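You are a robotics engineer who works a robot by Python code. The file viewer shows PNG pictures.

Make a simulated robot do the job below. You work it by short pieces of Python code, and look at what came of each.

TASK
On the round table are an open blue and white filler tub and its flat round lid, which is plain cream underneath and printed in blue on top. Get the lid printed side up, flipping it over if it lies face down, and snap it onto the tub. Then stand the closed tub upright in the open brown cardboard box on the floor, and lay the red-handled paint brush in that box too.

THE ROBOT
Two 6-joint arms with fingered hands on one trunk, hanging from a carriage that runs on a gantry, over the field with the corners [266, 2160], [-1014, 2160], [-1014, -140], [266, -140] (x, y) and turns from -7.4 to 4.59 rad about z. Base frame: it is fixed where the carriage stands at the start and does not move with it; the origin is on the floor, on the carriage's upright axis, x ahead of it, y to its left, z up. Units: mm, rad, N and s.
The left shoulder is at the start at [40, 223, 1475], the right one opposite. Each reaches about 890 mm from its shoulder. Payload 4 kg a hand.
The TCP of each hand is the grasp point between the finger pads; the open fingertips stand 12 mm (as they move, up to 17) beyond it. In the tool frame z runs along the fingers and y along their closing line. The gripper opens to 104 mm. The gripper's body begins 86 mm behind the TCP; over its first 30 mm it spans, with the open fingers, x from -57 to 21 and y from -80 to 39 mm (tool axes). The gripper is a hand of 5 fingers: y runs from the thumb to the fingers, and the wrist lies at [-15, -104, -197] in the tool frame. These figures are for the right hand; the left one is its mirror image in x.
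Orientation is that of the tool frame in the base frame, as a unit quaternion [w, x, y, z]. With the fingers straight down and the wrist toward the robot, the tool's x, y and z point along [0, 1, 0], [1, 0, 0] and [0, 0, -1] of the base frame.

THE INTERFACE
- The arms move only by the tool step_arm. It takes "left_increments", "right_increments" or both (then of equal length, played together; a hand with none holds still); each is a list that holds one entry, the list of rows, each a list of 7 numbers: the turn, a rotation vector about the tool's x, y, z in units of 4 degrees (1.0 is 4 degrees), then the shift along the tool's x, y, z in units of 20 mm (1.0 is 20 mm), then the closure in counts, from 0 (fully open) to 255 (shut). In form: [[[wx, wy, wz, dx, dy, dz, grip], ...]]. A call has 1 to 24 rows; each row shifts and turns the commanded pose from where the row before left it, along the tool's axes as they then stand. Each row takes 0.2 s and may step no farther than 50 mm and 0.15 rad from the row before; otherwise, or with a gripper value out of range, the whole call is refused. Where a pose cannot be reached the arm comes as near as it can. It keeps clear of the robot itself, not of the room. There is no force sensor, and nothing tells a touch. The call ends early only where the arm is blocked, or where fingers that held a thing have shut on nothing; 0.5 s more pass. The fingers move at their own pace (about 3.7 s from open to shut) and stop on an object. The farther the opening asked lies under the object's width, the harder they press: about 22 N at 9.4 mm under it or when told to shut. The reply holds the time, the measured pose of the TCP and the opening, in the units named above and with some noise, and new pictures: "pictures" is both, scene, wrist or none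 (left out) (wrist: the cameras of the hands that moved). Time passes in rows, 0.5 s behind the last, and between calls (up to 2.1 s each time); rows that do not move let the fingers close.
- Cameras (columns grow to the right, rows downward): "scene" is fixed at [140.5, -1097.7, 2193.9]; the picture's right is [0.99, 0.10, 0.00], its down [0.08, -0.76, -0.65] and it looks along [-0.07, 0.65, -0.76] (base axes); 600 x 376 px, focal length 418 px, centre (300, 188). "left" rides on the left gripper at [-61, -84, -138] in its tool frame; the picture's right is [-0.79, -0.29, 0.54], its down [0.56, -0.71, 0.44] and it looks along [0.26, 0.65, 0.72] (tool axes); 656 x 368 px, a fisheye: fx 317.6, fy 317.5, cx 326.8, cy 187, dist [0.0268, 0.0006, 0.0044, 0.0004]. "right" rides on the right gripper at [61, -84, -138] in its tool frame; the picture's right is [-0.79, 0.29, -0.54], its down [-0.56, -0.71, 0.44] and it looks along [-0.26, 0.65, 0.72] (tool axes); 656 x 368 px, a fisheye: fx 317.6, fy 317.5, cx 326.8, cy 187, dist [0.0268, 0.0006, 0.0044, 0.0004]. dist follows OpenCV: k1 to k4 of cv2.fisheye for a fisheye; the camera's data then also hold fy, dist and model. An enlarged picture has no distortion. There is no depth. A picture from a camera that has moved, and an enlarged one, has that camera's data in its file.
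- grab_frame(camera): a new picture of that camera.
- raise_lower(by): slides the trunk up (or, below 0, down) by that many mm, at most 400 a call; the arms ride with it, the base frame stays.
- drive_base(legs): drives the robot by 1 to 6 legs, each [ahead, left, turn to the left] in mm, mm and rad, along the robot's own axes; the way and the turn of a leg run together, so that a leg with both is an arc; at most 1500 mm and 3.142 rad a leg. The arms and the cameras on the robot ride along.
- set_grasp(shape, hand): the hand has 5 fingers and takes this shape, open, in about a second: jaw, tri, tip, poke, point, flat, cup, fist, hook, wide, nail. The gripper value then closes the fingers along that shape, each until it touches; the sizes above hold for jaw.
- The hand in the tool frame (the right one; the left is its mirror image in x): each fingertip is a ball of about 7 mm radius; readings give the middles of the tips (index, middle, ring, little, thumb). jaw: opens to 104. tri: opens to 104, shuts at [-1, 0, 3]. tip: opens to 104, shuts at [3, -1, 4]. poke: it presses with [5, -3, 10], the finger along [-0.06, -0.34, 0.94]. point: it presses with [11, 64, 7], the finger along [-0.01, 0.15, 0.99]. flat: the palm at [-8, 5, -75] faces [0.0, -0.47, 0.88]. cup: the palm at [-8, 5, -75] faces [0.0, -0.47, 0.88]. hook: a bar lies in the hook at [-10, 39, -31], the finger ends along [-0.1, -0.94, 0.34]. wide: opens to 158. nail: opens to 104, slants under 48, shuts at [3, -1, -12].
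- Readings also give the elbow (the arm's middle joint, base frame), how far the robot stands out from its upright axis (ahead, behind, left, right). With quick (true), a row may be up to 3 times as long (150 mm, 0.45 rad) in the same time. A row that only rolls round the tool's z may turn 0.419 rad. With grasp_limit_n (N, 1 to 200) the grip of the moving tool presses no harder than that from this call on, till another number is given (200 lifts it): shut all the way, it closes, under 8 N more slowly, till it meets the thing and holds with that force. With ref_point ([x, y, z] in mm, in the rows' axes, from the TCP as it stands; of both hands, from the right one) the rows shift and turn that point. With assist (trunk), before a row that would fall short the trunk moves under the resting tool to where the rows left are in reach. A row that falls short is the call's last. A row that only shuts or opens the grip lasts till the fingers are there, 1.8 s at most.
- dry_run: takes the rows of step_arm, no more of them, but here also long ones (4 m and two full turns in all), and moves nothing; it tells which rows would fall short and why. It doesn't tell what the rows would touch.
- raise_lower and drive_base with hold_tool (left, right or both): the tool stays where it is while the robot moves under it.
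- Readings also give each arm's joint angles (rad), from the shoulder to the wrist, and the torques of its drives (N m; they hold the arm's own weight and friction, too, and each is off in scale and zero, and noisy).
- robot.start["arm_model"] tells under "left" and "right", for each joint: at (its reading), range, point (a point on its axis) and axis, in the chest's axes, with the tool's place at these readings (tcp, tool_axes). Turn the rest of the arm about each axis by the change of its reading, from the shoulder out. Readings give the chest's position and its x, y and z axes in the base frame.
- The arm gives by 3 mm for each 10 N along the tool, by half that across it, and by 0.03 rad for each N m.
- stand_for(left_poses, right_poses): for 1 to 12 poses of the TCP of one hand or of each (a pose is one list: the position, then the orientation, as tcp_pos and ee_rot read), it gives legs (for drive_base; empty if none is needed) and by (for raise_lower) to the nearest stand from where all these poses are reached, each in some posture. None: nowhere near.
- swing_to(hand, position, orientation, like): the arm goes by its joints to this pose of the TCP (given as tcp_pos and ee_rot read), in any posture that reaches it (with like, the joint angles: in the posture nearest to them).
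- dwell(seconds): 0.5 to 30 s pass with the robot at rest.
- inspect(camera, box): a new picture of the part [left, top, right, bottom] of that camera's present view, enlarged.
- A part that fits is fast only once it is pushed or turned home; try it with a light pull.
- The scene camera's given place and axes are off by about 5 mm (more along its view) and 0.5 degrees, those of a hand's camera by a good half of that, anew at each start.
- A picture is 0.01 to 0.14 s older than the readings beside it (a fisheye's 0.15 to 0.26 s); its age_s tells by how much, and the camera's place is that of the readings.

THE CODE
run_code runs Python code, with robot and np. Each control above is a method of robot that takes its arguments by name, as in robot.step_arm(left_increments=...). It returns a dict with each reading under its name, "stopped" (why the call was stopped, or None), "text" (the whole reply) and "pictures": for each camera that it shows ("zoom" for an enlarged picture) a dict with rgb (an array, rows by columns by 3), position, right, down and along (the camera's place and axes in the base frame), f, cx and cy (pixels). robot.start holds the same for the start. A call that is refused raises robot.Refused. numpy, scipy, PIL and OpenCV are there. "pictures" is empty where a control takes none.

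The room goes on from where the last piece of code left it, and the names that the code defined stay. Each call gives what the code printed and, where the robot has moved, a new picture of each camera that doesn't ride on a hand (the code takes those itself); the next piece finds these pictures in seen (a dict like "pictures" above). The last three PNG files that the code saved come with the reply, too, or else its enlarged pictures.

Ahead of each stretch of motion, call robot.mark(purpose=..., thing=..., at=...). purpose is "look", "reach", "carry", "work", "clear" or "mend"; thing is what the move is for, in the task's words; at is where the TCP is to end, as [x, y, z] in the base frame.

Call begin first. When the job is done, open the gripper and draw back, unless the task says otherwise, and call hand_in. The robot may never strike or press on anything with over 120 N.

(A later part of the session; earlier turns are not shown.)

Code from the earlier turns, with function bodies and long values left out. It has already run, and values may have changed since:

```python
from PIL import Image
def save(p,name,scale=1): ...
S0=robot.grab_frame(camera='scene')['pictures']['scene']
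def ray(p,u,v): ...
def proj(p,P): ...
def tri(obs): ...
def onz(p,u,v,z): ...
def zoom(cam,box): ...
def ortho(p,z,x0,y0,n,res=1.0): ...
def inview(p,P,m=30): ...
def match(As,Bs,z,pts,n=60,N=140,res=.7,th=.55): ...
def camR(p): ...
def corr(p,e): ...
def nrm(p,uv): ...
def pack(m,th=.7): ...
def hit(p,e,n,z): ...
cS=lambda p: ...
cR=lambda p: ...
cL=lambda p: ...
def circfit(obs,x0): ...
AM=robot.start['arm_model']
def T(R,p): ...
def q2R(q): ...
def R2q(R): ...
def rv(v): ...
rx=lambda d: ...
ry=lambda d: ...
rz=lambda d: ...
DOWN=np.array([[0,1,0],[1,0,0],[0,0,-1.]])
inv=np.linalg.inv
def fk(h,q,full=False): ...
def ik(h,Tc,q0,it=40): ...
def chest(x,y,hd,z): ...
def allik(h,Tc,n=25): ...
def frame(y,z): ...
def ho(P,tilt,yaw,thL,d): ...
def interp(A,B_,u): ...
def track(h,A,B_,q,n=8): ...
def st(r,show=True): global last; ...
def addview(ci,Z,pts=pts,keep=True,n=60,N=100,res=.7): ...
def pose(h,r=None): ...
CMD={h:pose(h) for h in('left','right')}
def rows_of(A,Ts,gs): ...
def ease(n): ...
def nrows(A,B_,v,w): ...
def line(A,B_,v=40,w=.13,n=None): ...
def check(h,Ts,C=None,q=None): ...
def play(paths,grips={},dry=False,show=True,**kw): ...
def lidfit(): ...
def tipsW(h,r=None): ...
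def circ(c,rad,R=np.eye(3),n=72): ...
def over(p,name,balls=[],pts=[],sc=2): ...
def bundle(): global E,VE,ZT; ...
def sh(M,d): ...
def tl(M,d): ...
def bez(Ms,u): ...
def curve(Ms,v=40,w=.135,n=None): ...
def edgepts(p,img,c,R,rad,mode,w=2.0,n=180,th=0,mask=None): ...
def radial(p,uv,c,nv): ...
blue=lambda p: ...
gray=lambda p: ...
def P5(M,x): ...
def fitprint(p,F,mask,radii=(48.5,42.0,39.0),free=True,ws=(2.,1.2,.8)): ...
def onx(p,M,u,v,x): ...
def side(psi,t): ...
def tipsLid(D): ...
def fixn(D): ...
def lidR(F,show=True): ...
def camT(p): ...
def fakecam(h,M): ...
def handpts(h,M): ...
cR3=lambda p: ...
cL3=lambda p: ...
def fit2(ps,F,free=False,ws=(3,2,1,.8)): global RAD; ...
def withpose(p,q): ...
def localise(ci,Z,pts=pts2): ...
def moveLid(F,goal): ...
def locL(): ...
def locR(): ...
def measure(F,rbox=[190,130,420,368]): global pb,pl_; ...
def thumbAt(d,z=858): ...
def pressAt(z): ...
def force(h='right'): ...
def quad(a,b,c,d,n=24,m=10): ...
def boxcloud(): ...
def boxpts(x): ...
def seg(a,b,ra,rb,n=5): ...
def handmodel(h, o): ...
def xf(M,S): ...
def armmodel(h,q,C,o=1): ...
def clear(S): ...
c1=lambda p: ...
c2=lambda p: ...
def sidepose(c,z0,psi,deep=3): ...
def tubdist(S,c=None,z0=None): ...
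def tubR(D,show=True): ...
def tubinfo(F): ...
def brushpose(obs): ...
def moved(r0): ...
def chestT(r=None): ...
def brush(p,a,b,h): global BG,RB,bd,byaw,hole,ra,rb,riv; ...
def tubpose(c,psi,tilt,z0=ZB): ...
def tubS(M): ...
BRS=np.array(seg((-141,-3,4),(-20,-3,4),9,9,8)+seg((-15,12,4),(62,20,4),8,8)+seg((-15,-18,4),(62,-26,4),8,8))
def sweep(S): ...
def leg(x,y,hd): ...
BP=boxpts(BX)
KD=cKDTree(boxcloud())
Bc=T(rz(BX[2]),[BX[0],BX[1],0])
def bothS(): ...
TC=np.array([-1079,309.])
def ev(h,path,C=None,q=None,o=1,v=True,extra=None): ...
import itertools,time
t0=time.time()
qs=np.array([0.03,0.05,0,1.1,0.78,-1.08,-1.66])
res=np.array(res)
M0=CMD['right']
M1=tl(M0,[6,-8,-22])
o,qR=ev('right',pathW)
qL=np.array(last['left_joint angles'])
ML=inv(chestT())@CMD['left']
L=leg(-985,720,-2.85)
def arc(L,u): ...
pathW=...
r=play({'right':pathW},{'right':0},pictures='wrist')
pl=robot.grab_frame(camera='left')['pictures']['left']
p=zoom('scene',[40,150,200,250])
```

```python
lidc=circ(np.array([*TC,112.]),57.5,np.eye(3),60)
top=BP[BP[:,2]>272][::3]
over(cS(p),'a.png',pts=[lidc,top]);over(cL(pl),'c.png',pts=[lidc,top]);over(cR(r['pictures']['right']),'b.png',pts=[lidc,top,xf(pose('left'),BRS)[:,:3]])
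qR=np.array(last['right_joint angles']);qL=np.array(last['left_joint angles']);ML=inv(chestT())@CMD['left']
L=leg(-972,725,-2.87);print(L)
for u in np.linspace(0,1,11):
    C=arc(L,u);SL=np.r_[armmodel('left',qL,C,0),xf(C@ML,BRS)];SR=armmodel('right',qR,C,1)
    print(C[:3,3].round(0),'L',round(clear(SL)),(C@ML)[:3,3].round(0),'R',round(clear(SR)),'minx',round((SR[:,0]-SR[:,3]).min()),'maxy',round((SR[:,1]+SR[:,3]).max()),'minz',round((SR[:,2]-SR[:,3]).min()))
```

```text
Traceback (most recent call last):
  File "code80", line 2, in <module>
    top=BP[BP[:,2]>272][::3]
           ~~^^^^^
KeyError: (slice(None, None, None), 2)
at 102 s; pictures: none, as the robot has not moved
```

```python
print(BP)
top=KD.data[KD.data[:,2]>272][::3]
over(cS(p),'a.png',pts=[lidc,top]);over(cL(pl),'c.png',pts=[lidc,top]);over(cR(r['pictures']['right']),'b.png',pts=[lidc,top,xf(pose('left'),BRS)[:,:3]])
qR=np.array(last['right_joint angles']);qL=np.array(last['left_joint angles']);ML=inv(chestT())@CMD['left']
L=leg(-972,725,-2.87);print(L)
for u in np.linspace(0,1,11):
    C=arc(L,u);SL=np.r_[armmodel('left',qL,C,0),xf(C@ML,BRS)];SR=armmodel('right',qR,C,1)
    print(C[:3,3].round(0),'L',round(clear(SL)),(C@ML)[:3,3].round(0),'R',round(clear(SR)),'minx',round((SR[:,0]-SR[:,3]).min()),'maxy',round((SR[:,1]+SR[:,3]).max()),'minz',round((SR[:,2]-SR[:,3]).min()))
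```

```text
{'SW0': array([-1355.081,   136.168,     0.   ]), 'SW1': array([-1355.081,   136.168,   131.771]), 'SWx': array([-1367.445,   136.145,   278.058]), 'SWy': array([-1338.629,    49.157,   311.256]), 'SE0': array([-940.777,  204.851,    0.   ]), 'SE1': array([-940.777,  204.851,  131.771]), 'SEx': array([-929.777,  208.702,  275.486]), 'SEy': array([-928.271,  117.186,  311.256]), 'NE0': array([-1005.564,   595.651,     0.   ]), 'NE1': array([-1005.564,   595.651,   131.771]), 'NEx': array([-993.91 ,  595.556,  275.486]), 'NEy': array([-1040.735,   795.579,   129.609]), 'NW0': array([-1419.868,   526.968,     0.   ]), 'NW1': array([-1419.868,   526.968,   131.771]), 'NWx': array([-1431.578,   523.   ,   278.058]), 'NWy': array([-1451.093,   727.55 ,   129.609]), 'NWi': array([-1415.267,   523.676,     5.   ])}
[-169.28668156124667, -173.18122038104588, -0.901]
[-983.  491.  752.] L 40 [-842.  140.  352.] R 116 minx -1339 maxy 821 minz 308
[-992.  514.  752.] L 35 [-883.  152.  352.] R 114 minx -1349 maxy 861 minz 308
[-998.  537.  752.] L 30 [-922.  167.  352.] R 117 minx -1355 maxy 899 minz 308
[-1002.   561.   752.] L 29 [-960.  185.  352.] R 132 minx -1356 maxy 936 minz 308
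[-1004.   585.   752.] L 41 [-996.  207.  352.] R 148 minx -1353 maxy 970 minz 308
[-1004.   609.   752.] L 65 [-1030.   232.   352.] R 143 minx -1345 maxy 1002 minz 308
[-1002.   633.   752.] L 75 [-1062.   260.   352.] R 142 minx -1333 maxy 1031 minz 308
[-998.  657.  752.] L 83 [-1091.   291.   352.] R 148 minx -1316 maxy 1057 minz 308
[-991.  681.  752.] L 90 [-1117.   324.   352.] R 169 minx -1303 maxy 1080 minz 308
[-983.  703.  752.] L 95 [-1140.   359.   352.] R 178 minx -1297 maxy 1099 minz 308
[-972.  725.  752.] L 99 [-1159.   396.   352.] R 179 minx -1288 maxy 1116 minz 308
at 102 s; pictures: a.png, c.png, b.png
```

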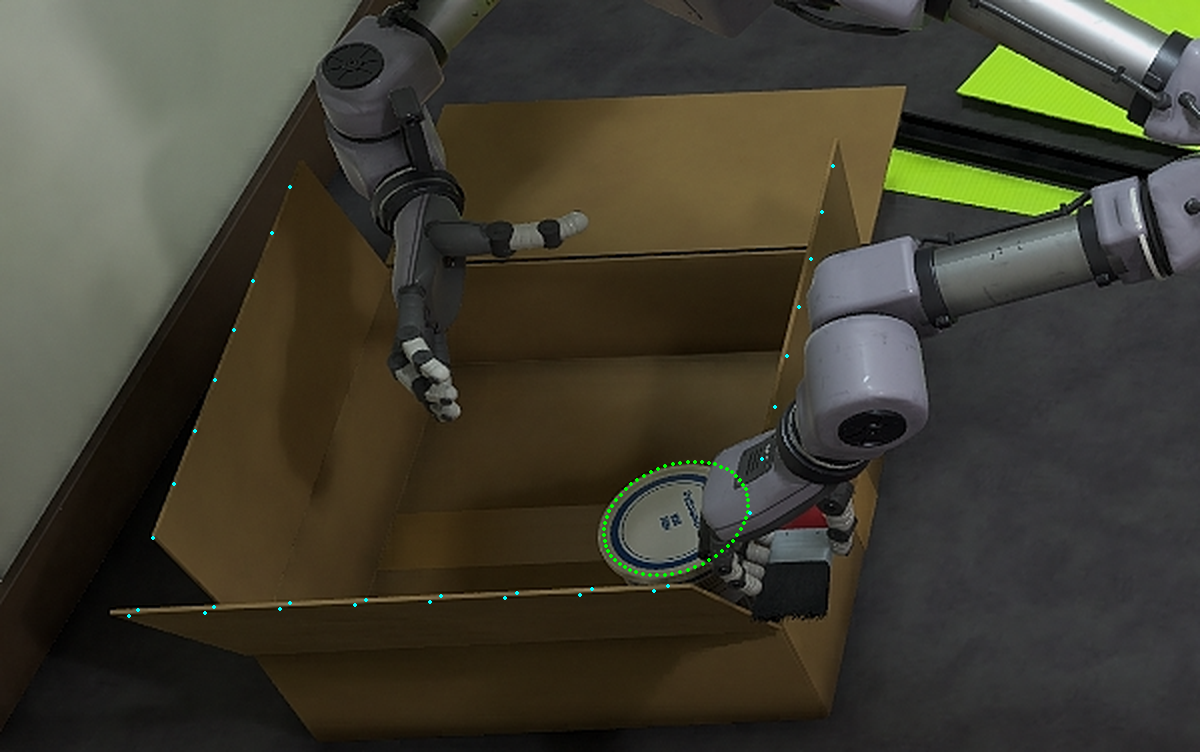

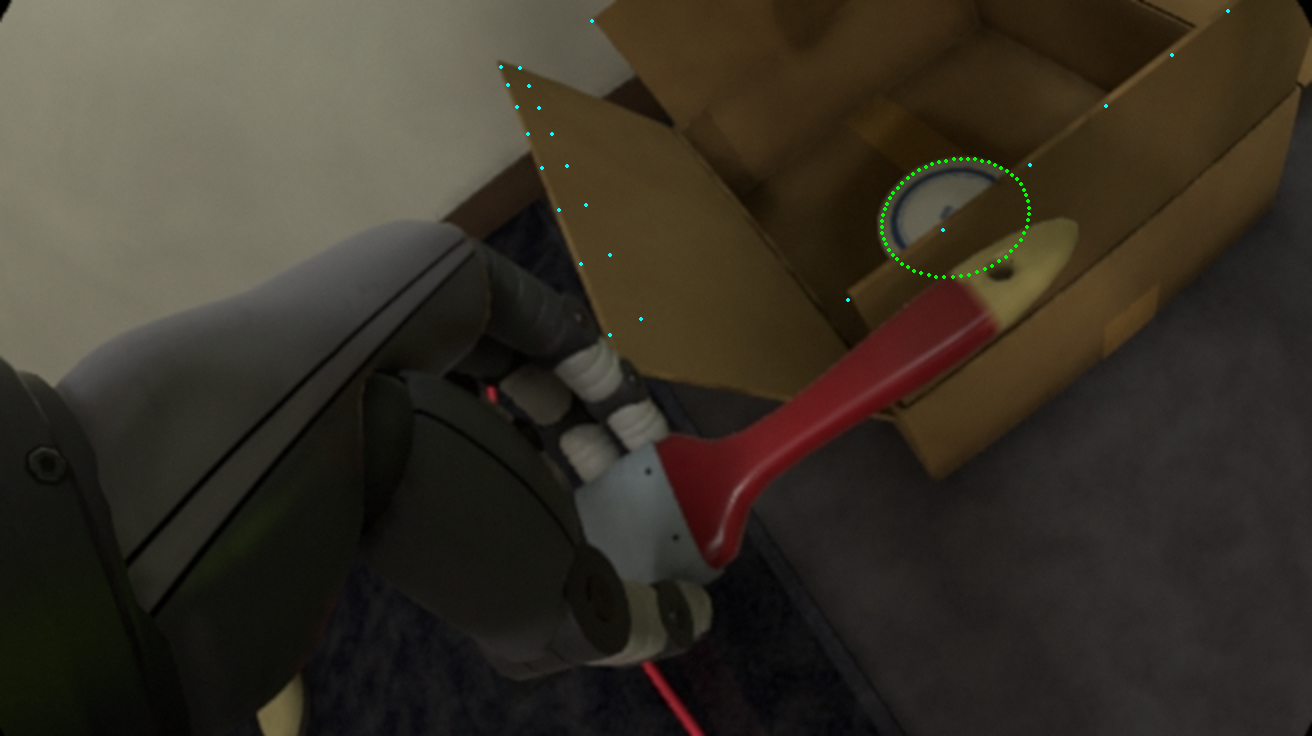

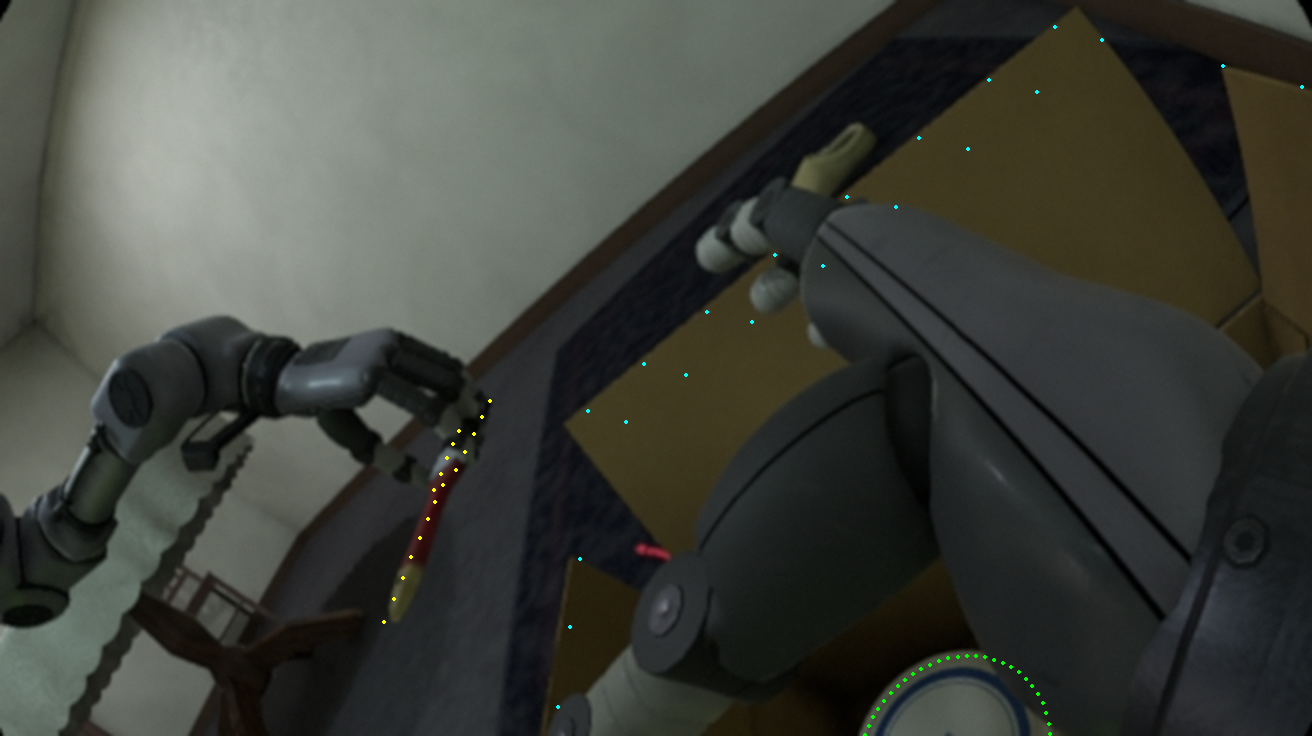

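```python
PB=(Bc@[-68,55,0,1])[:3];PB[2]=15;print(PB)
robot.mark(purpose='carry',thing='paint brush',at=[float(v) for v in PB])
r0=last;st(robot.drive_base(legs=[L]),False);moved(r0)
pl=robot.grab_frame(camera='left')['pictures']['left']
def yawof(M):
    R=M[:3,:3]@DOWN.T;return np.degrees(np.arctan2(R[1,0],R[0,0]))
print(pose('left').round(3),yawof(pose('left')))
MB=T(rz(-222)@DOWN,PB)
over(cL(pl),'c.png',pts=[lidc,top,xf(MB,BRS)[:,:3]])
p=zoom('scene',[20,110,220,250]);over(cS(p),'a.png',pts=[lidc,top,xf(MB,BRS)[:,:3]])
pathB=curve([CMD['left'],sh(MB,[0,0,270]),sh(MB,[0,0,160]),sh(MB,[0,0,35])],v=40)
ev('left',pathB+[MB],o=0,extra=BRS);play({'left':pathB+[MB]},dry=True);
```

```text
[-1256.402   409.048    15.   ]
left cmd-meas [ 2.552  4.248 -0.6  ]
right cmd-meas [-2.108  0.668  0.034]
None [-973.2, 727.0, -2.865] [-973.0, 727.6, 751.7] 105.5 34.0 157.8
[[   -0.7      -0.714    -0.002 -1163.6  ]
 [   -0.714     0.7       0.004   395.1  ]
 [   -0.002     0.004    -1.      352.8  ]
 [    0.        0.        0.        1.   ]] 135.53961686885395
[-1171.   400.   345.] [103.42 222.79   0.02   0.  ] [-0.58  0.88  0.    2.49  0.96 -1.07 -0.43]
[-1189.   402.   329.] [111.49 207.73   0.09   0.  ] [-0.46  0.66  0.    2.43  0.93 -1.26 -0.55]
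[-1212.   405.   300.] [119.47 183.35   0.2    0.  ] [-0.36  0.45  0.    2.31  0.85 -1.39 -0.68]
[-1230.   406.   268.] [ 96.02 157.47   0.32   0.  ] [-0.3   0.32  0.    2.19  0.79 -1.41 -0.79]
[-1242.   408.   233.] [ 81.46 131.41   0.45   0.  ] [-0.26  0.25  0.    2.06  0.74 -1.37 -0.89]
[-1249.   408.   197.] [ 70.39 107.17   0.58   0.  ] [-0.23  0.2   0.    1.93  0.72 -1.31 -0.97]
[-1254.   409.   160.] [54.36 88.07  0.57  0.  ] [-0.2   0.17  0.    1.8   0.72 -1.24 -1.06]
[-1256.   409.   124.] [48.74 78.93  0.55  0.  ] [-0.17  0.15  0.    1.66  0.73 -1.17 -1.14]
[-1256.   409.    87.] [41.27 76.25  0.53  0.  ] [-0.13  0.13  0.    1.5   0.75 -1.08 -1.23]
[-1256.   409.    62.] [38.77 75.17  0.53  0.  ] [-0.09  0.12  0.    1.39  0.78 -1.03 -1.3 ]
[-1256.   409.    50.] [38.59 65.3   0.52  0.  ] [-0.07  0.12  0.    1.32  0.79 -1.   -1.33]
[-1256.   409.    15.] [43.62 41.58  0.52  0.  ] [ 0.    0.11  0.    1.12  0.85 -0.92 -1.45]
every row is in reach
left fingertips at the last pose, as now bent (base frame): [[-1272.0, 430.0, 12.0], [-1284.0, 417.0, 12.0], [-1296.0, 403.0, 16.0], [-1304.0, 385.0, 27.0], [-1238.0, 387.0, 12.0]]
at 105 s; pictures: scene, c.png, a.png
```

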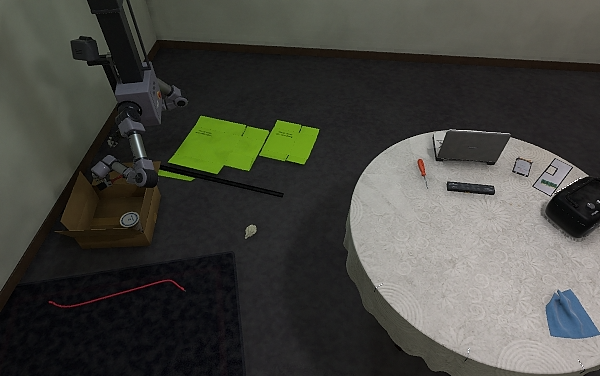

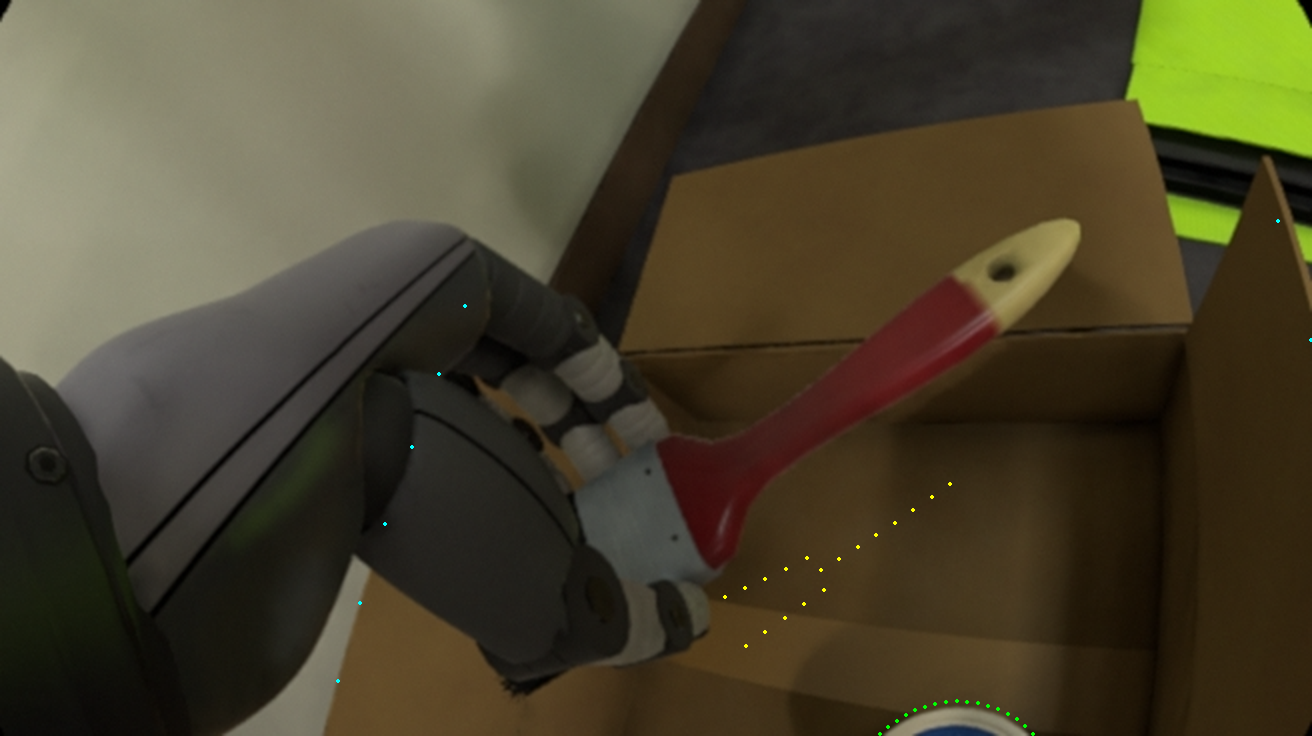

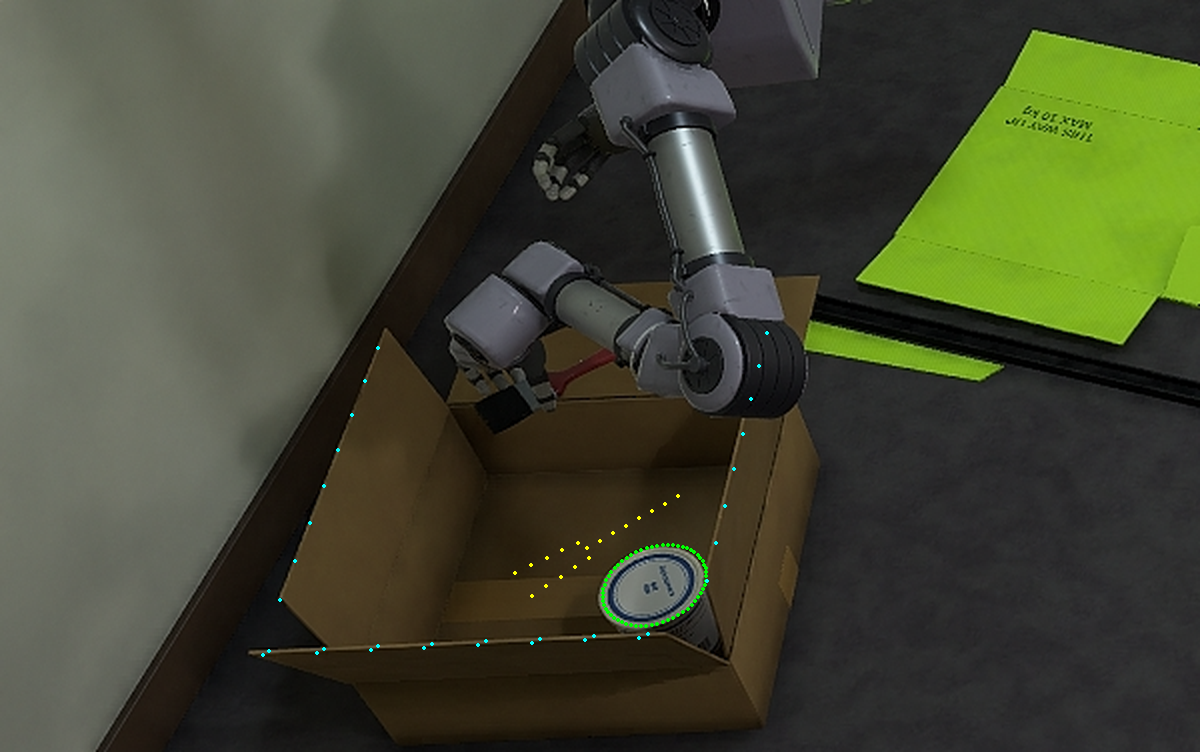

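```python
pathB=curve([CMD['left'],sh(MB,[0,0,270]),sh(MB,[0,0,160]),sh(MB,[0,0,35])],v=40)[:-2]+[sh(MB,[0,0,z]) for z in (42,22,10,3.5,0.5)]
o,_=ev('left',pathB,o=0,extra=BRS,v=False);print(o.min(0))
robot.mark(purpose='carry',thing='paint brush',at=[float(v) for v in pathB[-1][:3,3]])
r=play({'left':pathB},pictures='wrist')
pl2=r['pictures']['left'];save(pl2,'c.png',2)
p=zoom('scene',[60,170,160,233]);save(p,'a.png',2)
save(zoom('left',[260,90,580,330]),'b.png',2)
```

```text
[38.592 41.852  0.02   0.   ]
left pos [-1258.4   407.5    16.4] err [-1.998 -1.548  0.9  ] rot err deg [ 0.419  0.186 -0.203] open 34.5 
 tips [[-7.8, 24.2, 4.0], [10.2, 23.2, 4.0], [27.9, 22.9, 0.9], [47.0, 18.0, -12.4], [-0.3, -29.9, 3.6]] 
 q [0.01, 0.117, 0.0, 1.115, 0.86, -0.927, -1.459] tau [8.86, 3.25, -0.43, 5.99, -0.18, -0.1, 0.41]
stopped None t 108.8 chest [-972.6, 727.9, 751.7] ["left joints allow a turn about the tool's z of: [0.873, -0.873]"]
at 109 s; pictures: scene, c.png, a.png, b.png
```

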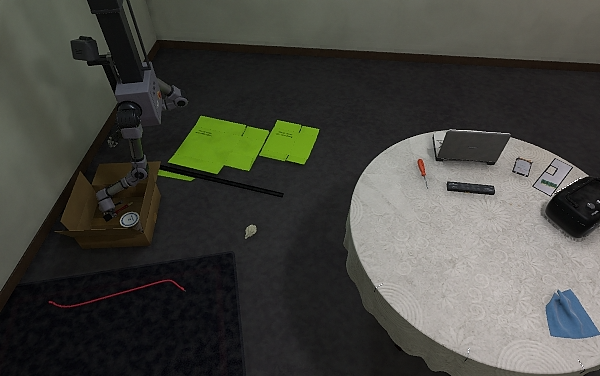

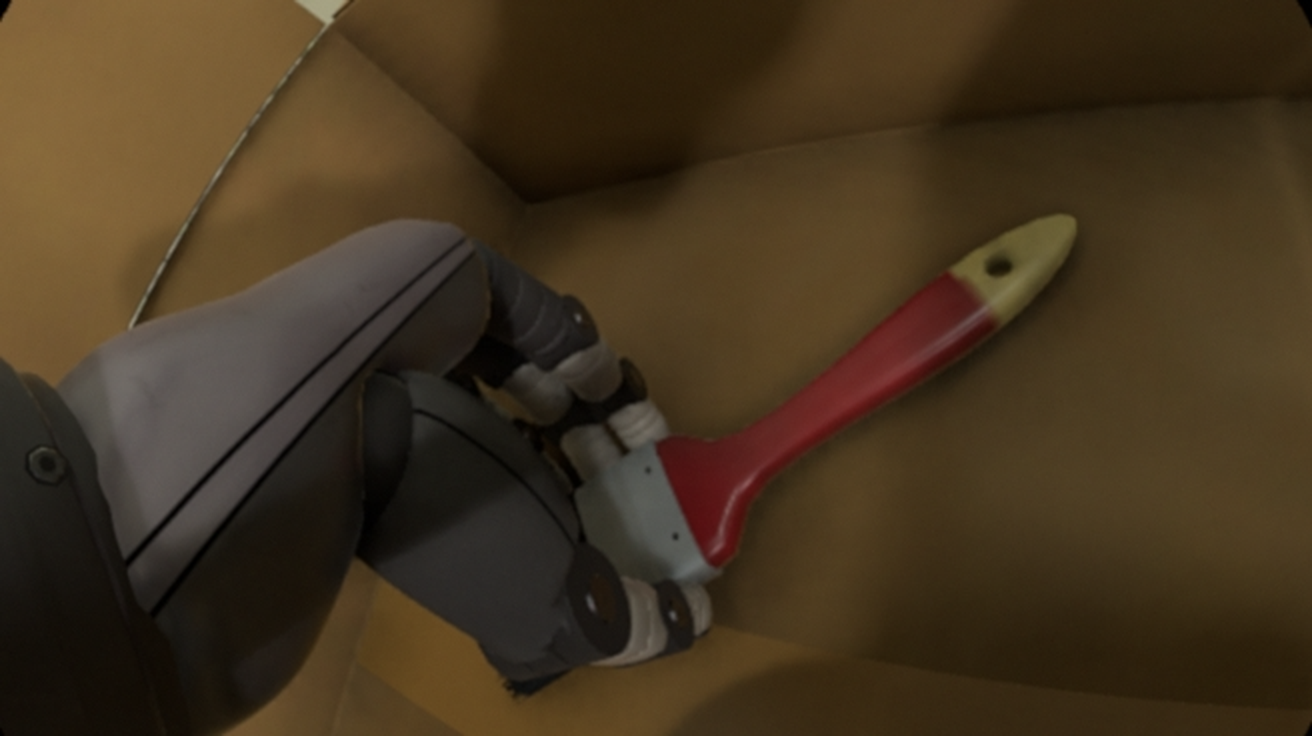

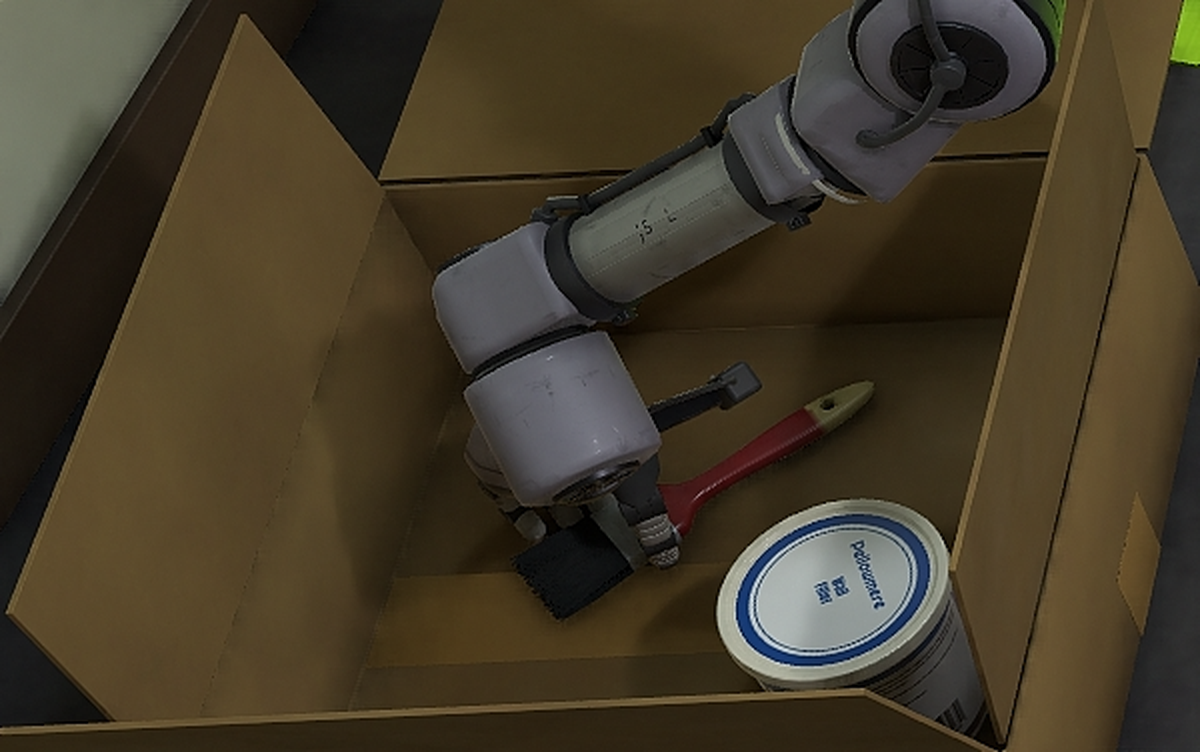

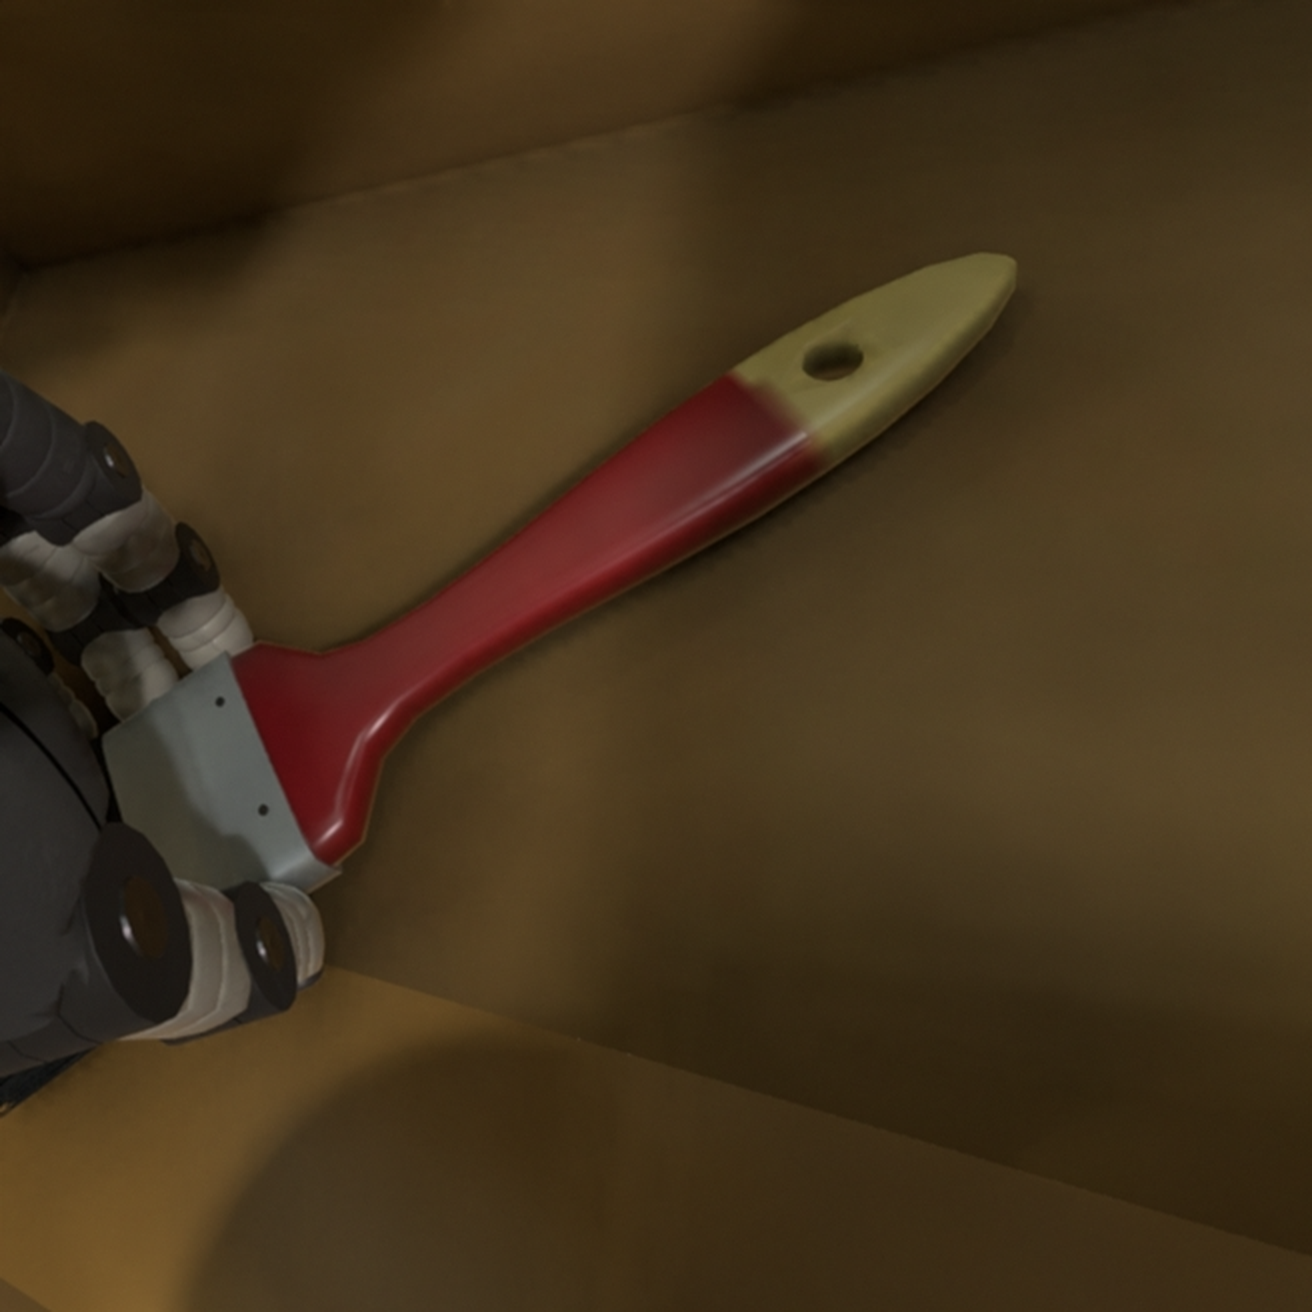

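```python
M0=CMD['left'];ME=sh(M0,[25,0,330])
pathU=[M0]+curve([M0,sh(M0,[0,0,160]),sh(M0,[0,0,260]),ME],v=44)
g=[145]*4+list(np.linspace(130,0,len(pathU)-4).round())
o,q=ev('left',pathU,o=0,v=False);print(o.min(0),q);o,q=ev('left',pathU[5:],o=1,v=False);print(o.min(0),len(pathU))
d=play({'left':pathU},{'left':g},dry=True)
if 'every row' in d['text'] and o.min(0)[0]>25 and o.min(0)[1]>25:
    robot.mark(purpose='clear',thing='paint brush',at=[float(v) for v in ME[:3,3]])
    r=play({'left':pathU},{'left':g},pictures='wrist')
    pl3=r['pictures']['left'];save(pl3,'c.png',2)
    p=zoom('scene',[60,175,160,238]);save(p,'a.png',2)
```

```text
[38.603 41.852  0.122  0.   ] [-0.261  0.443  0.     2.392  0.857 -1.515 -0.563]
[49.35  95.939  0.122  0.   ] 11
every row is in reach
left fingertips at the last pose, as now bent (base frame): [[-1246.0, 428.0, 342.0], [-1258.0, 415.0, 342.0], [-1269.0, 401.0, 345.0], [-1278.0, 383.0, 358.0], [-1211.0, 386.0, 343.0]]
left pos [-1232.1   408.6   348.2] err [-0.698 -0.448  2.7  ] rot err deg [ 0.407 -0.07  -0.098] open 124.0 
 tips [[-12.5, 66.6, -1.9], [10.4, 67.3, -1.2], [31.7, 66.9, -5.2], [56.3, 61.0, -22.5], [-0.6, -68.6, -3.1]] 
 q [-0.257, 0.461, 0.0, 2.393, 0.878, -1.508, -0.552] tau [6.37, 6.31, -0.36, 5.75, -0.38, 0.6, 0.33]
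stopped None t 112.7 chest [-972.7, 727.7, 751.7] ["left joints allow a turn about the tool's z of: [0.698, -0.873]"]
at 113 s; pictures: scene, c.png, a.png
```

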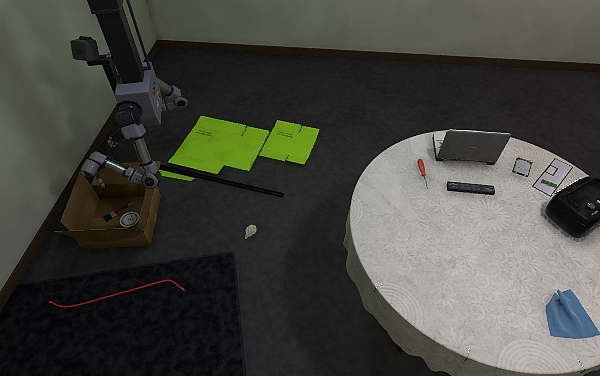

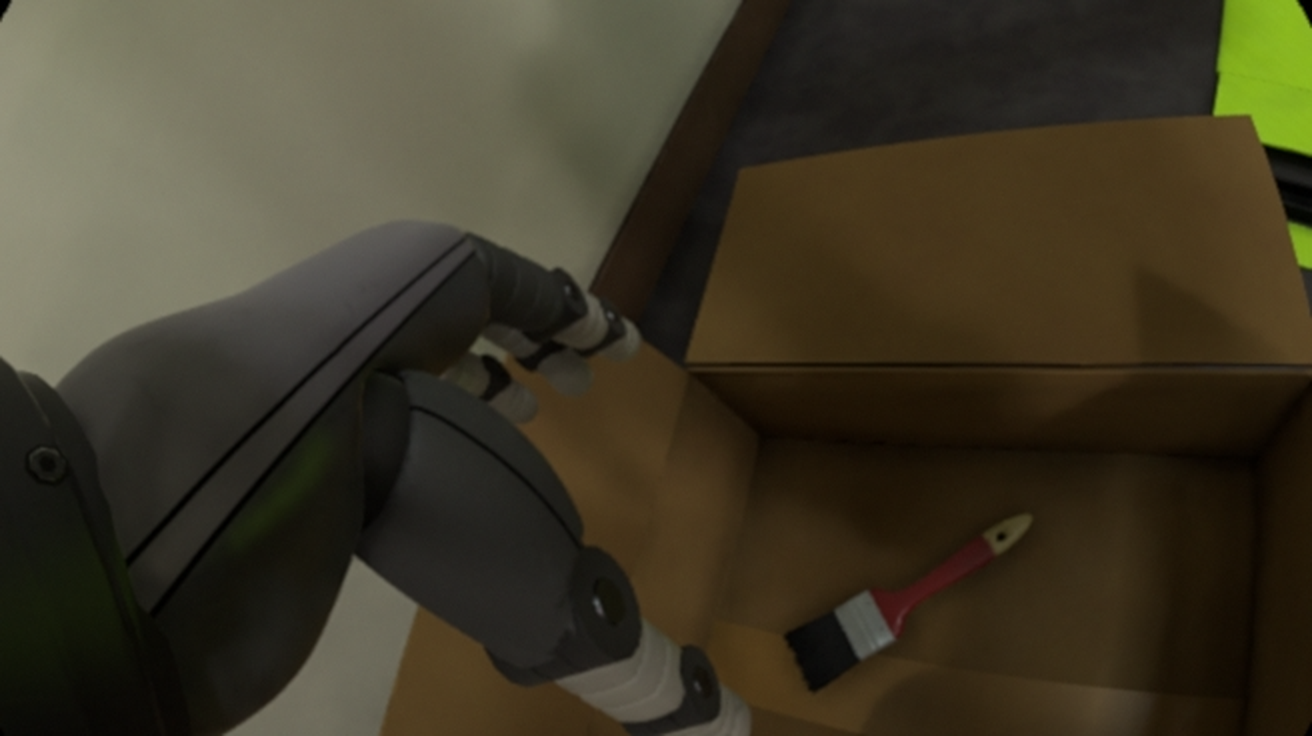

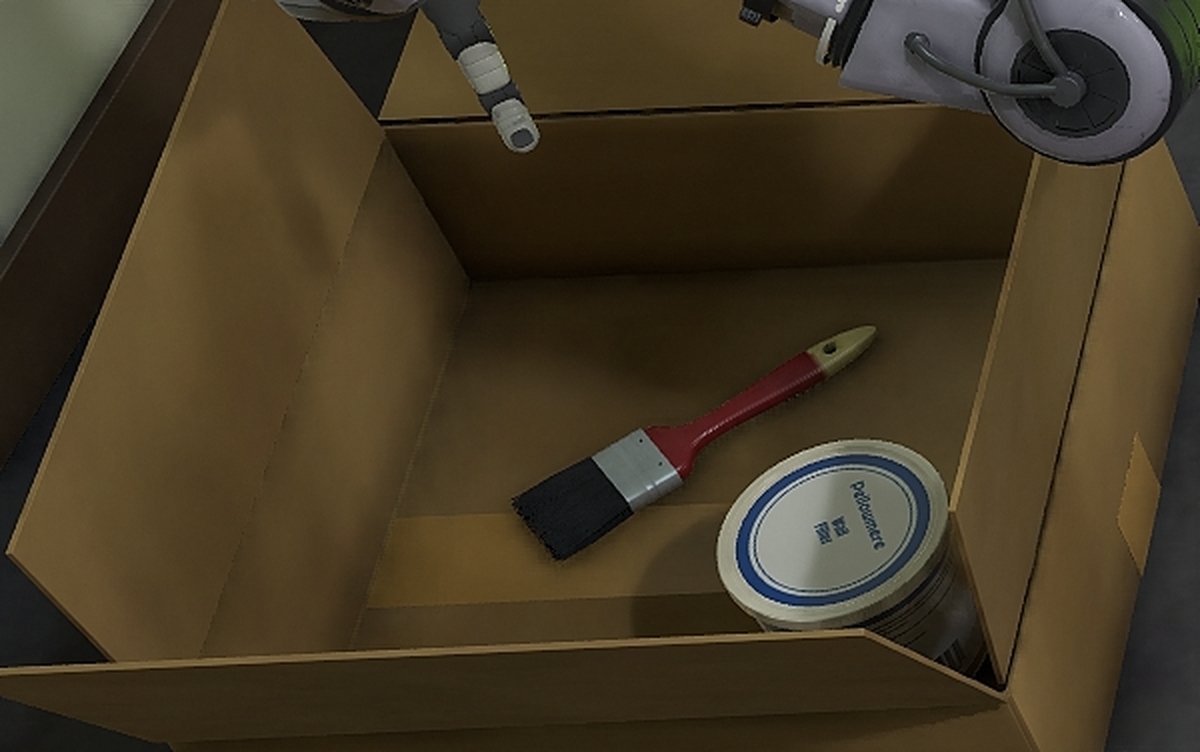

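```python
robot.mark(purpose='clear',thing='cardboard box',at=[float(v) for v in ME[:3,3]+[0,0,250]])
r0=last;st(robot.raise_lower(by=250),False);moved(r0)
ps=robot.grab_frame(camera='scene')['pictures']['scene']
A0=(S0['rgb'] if isinstance(S0,dict) else S0);A1=ps['rgb']
df=np.clip(np.abs(A0.astype(int)-A1.astype(int))*4,0,255).astype(np.uint8)
Image.fromarray(np.r_[A0,A1]).resize((1200,1504),Image.LANCZOS).save('b.png');Image.fromarray(df).resize((1200,752)).save('c.png')
p=zoom('scene',[50,155,180,250]);save(p,'a.png',2)
```

```text
left cmd-meas [ 0.198  2.048 -1.6  ]
right cmd-meas [-0.908  0.668  1.634]
None [-973.2, 727.0, -2.865] [-972.8, 728.0, 1002.0] 116.9 157.6 157.8
at 117 s; pictures: scene, b.png, c.png, a.png
```

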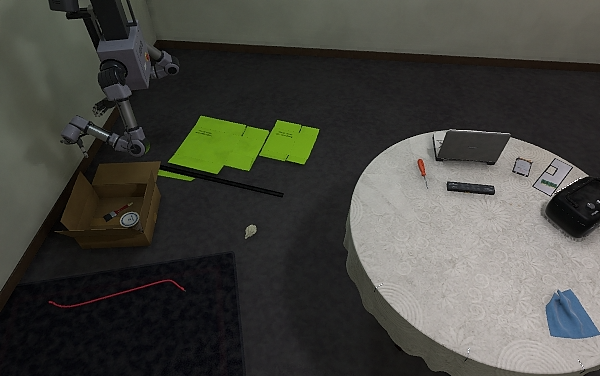

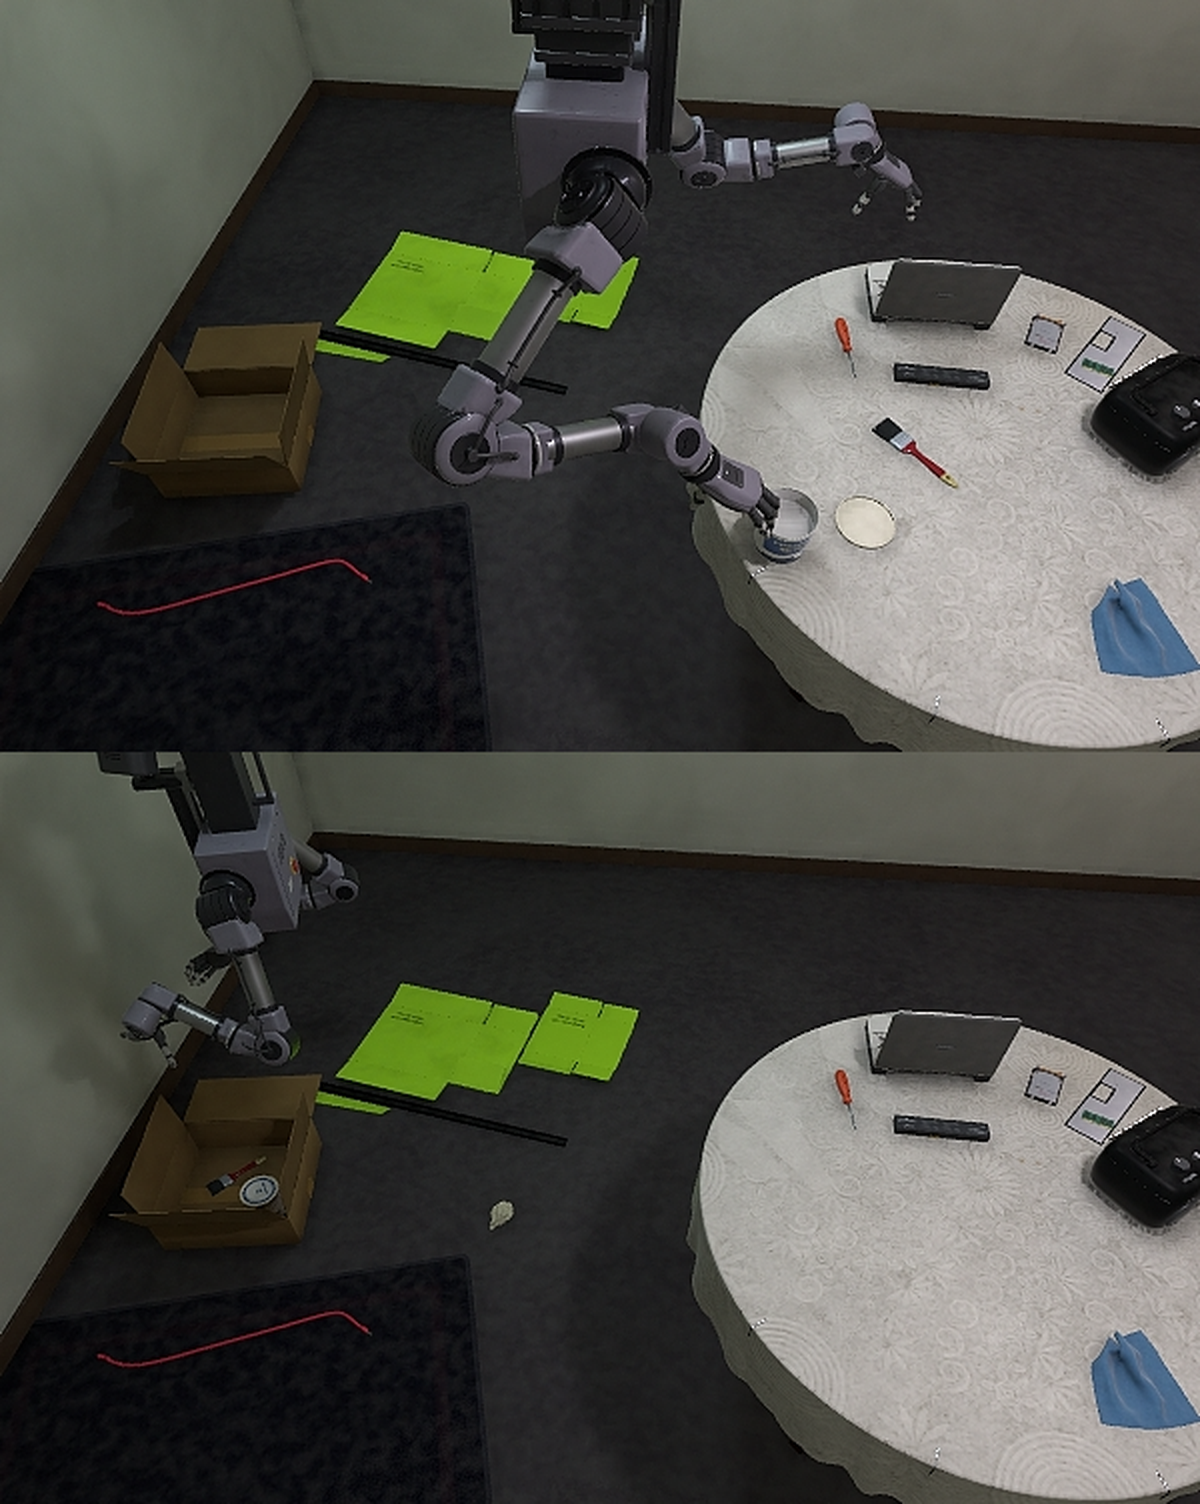

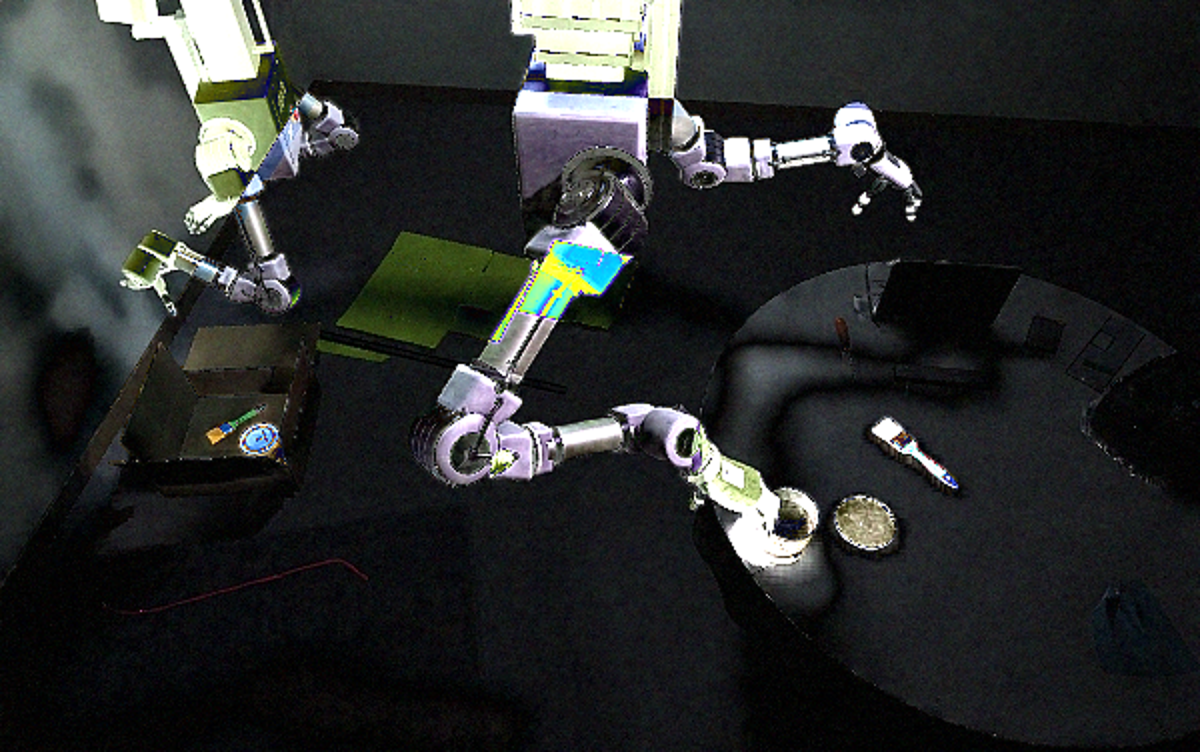

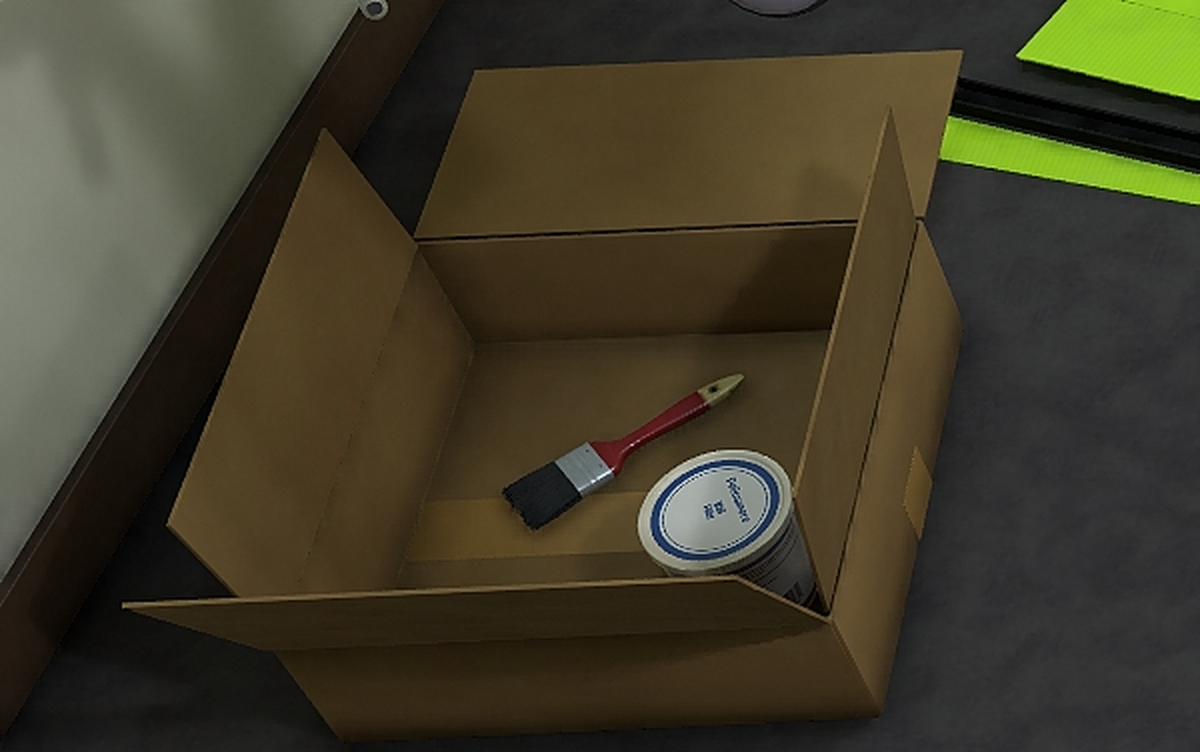

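```python
save(zoom('scene',[205,203,295,260]),'a.png',2)
```

```text
at 117 s; pictures: a.png
```

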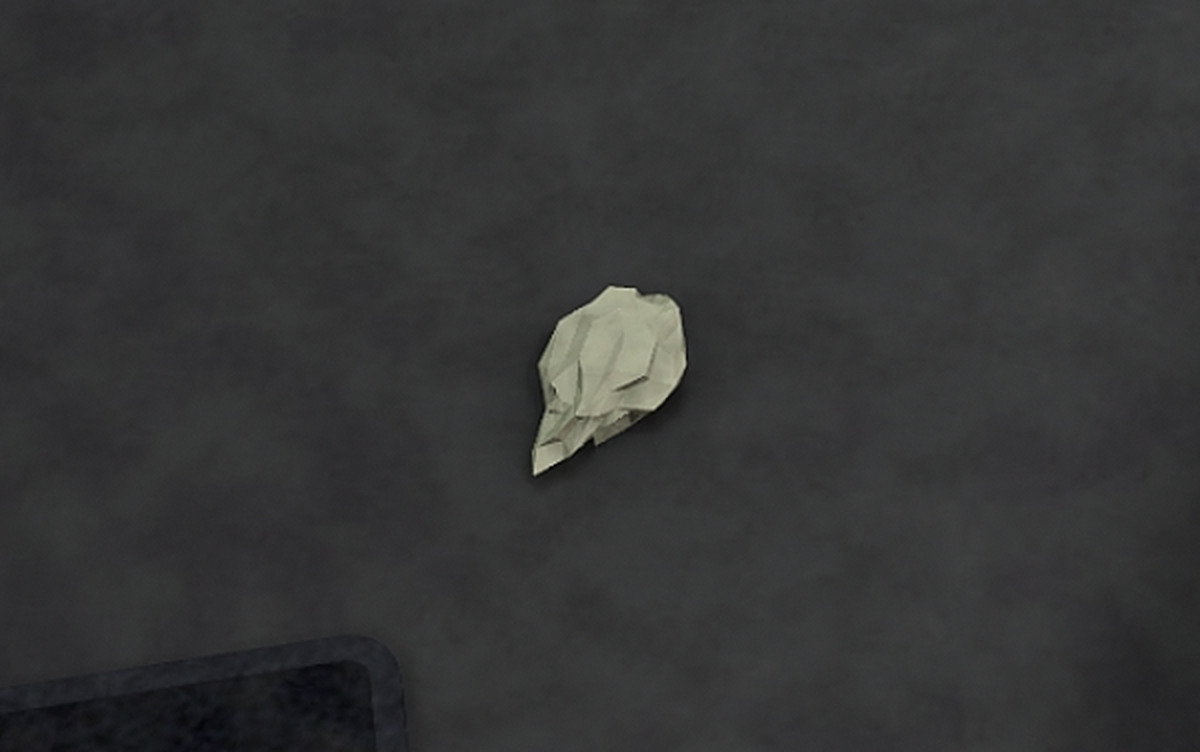

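Request:
hand_in()

```text
Handed in.
```

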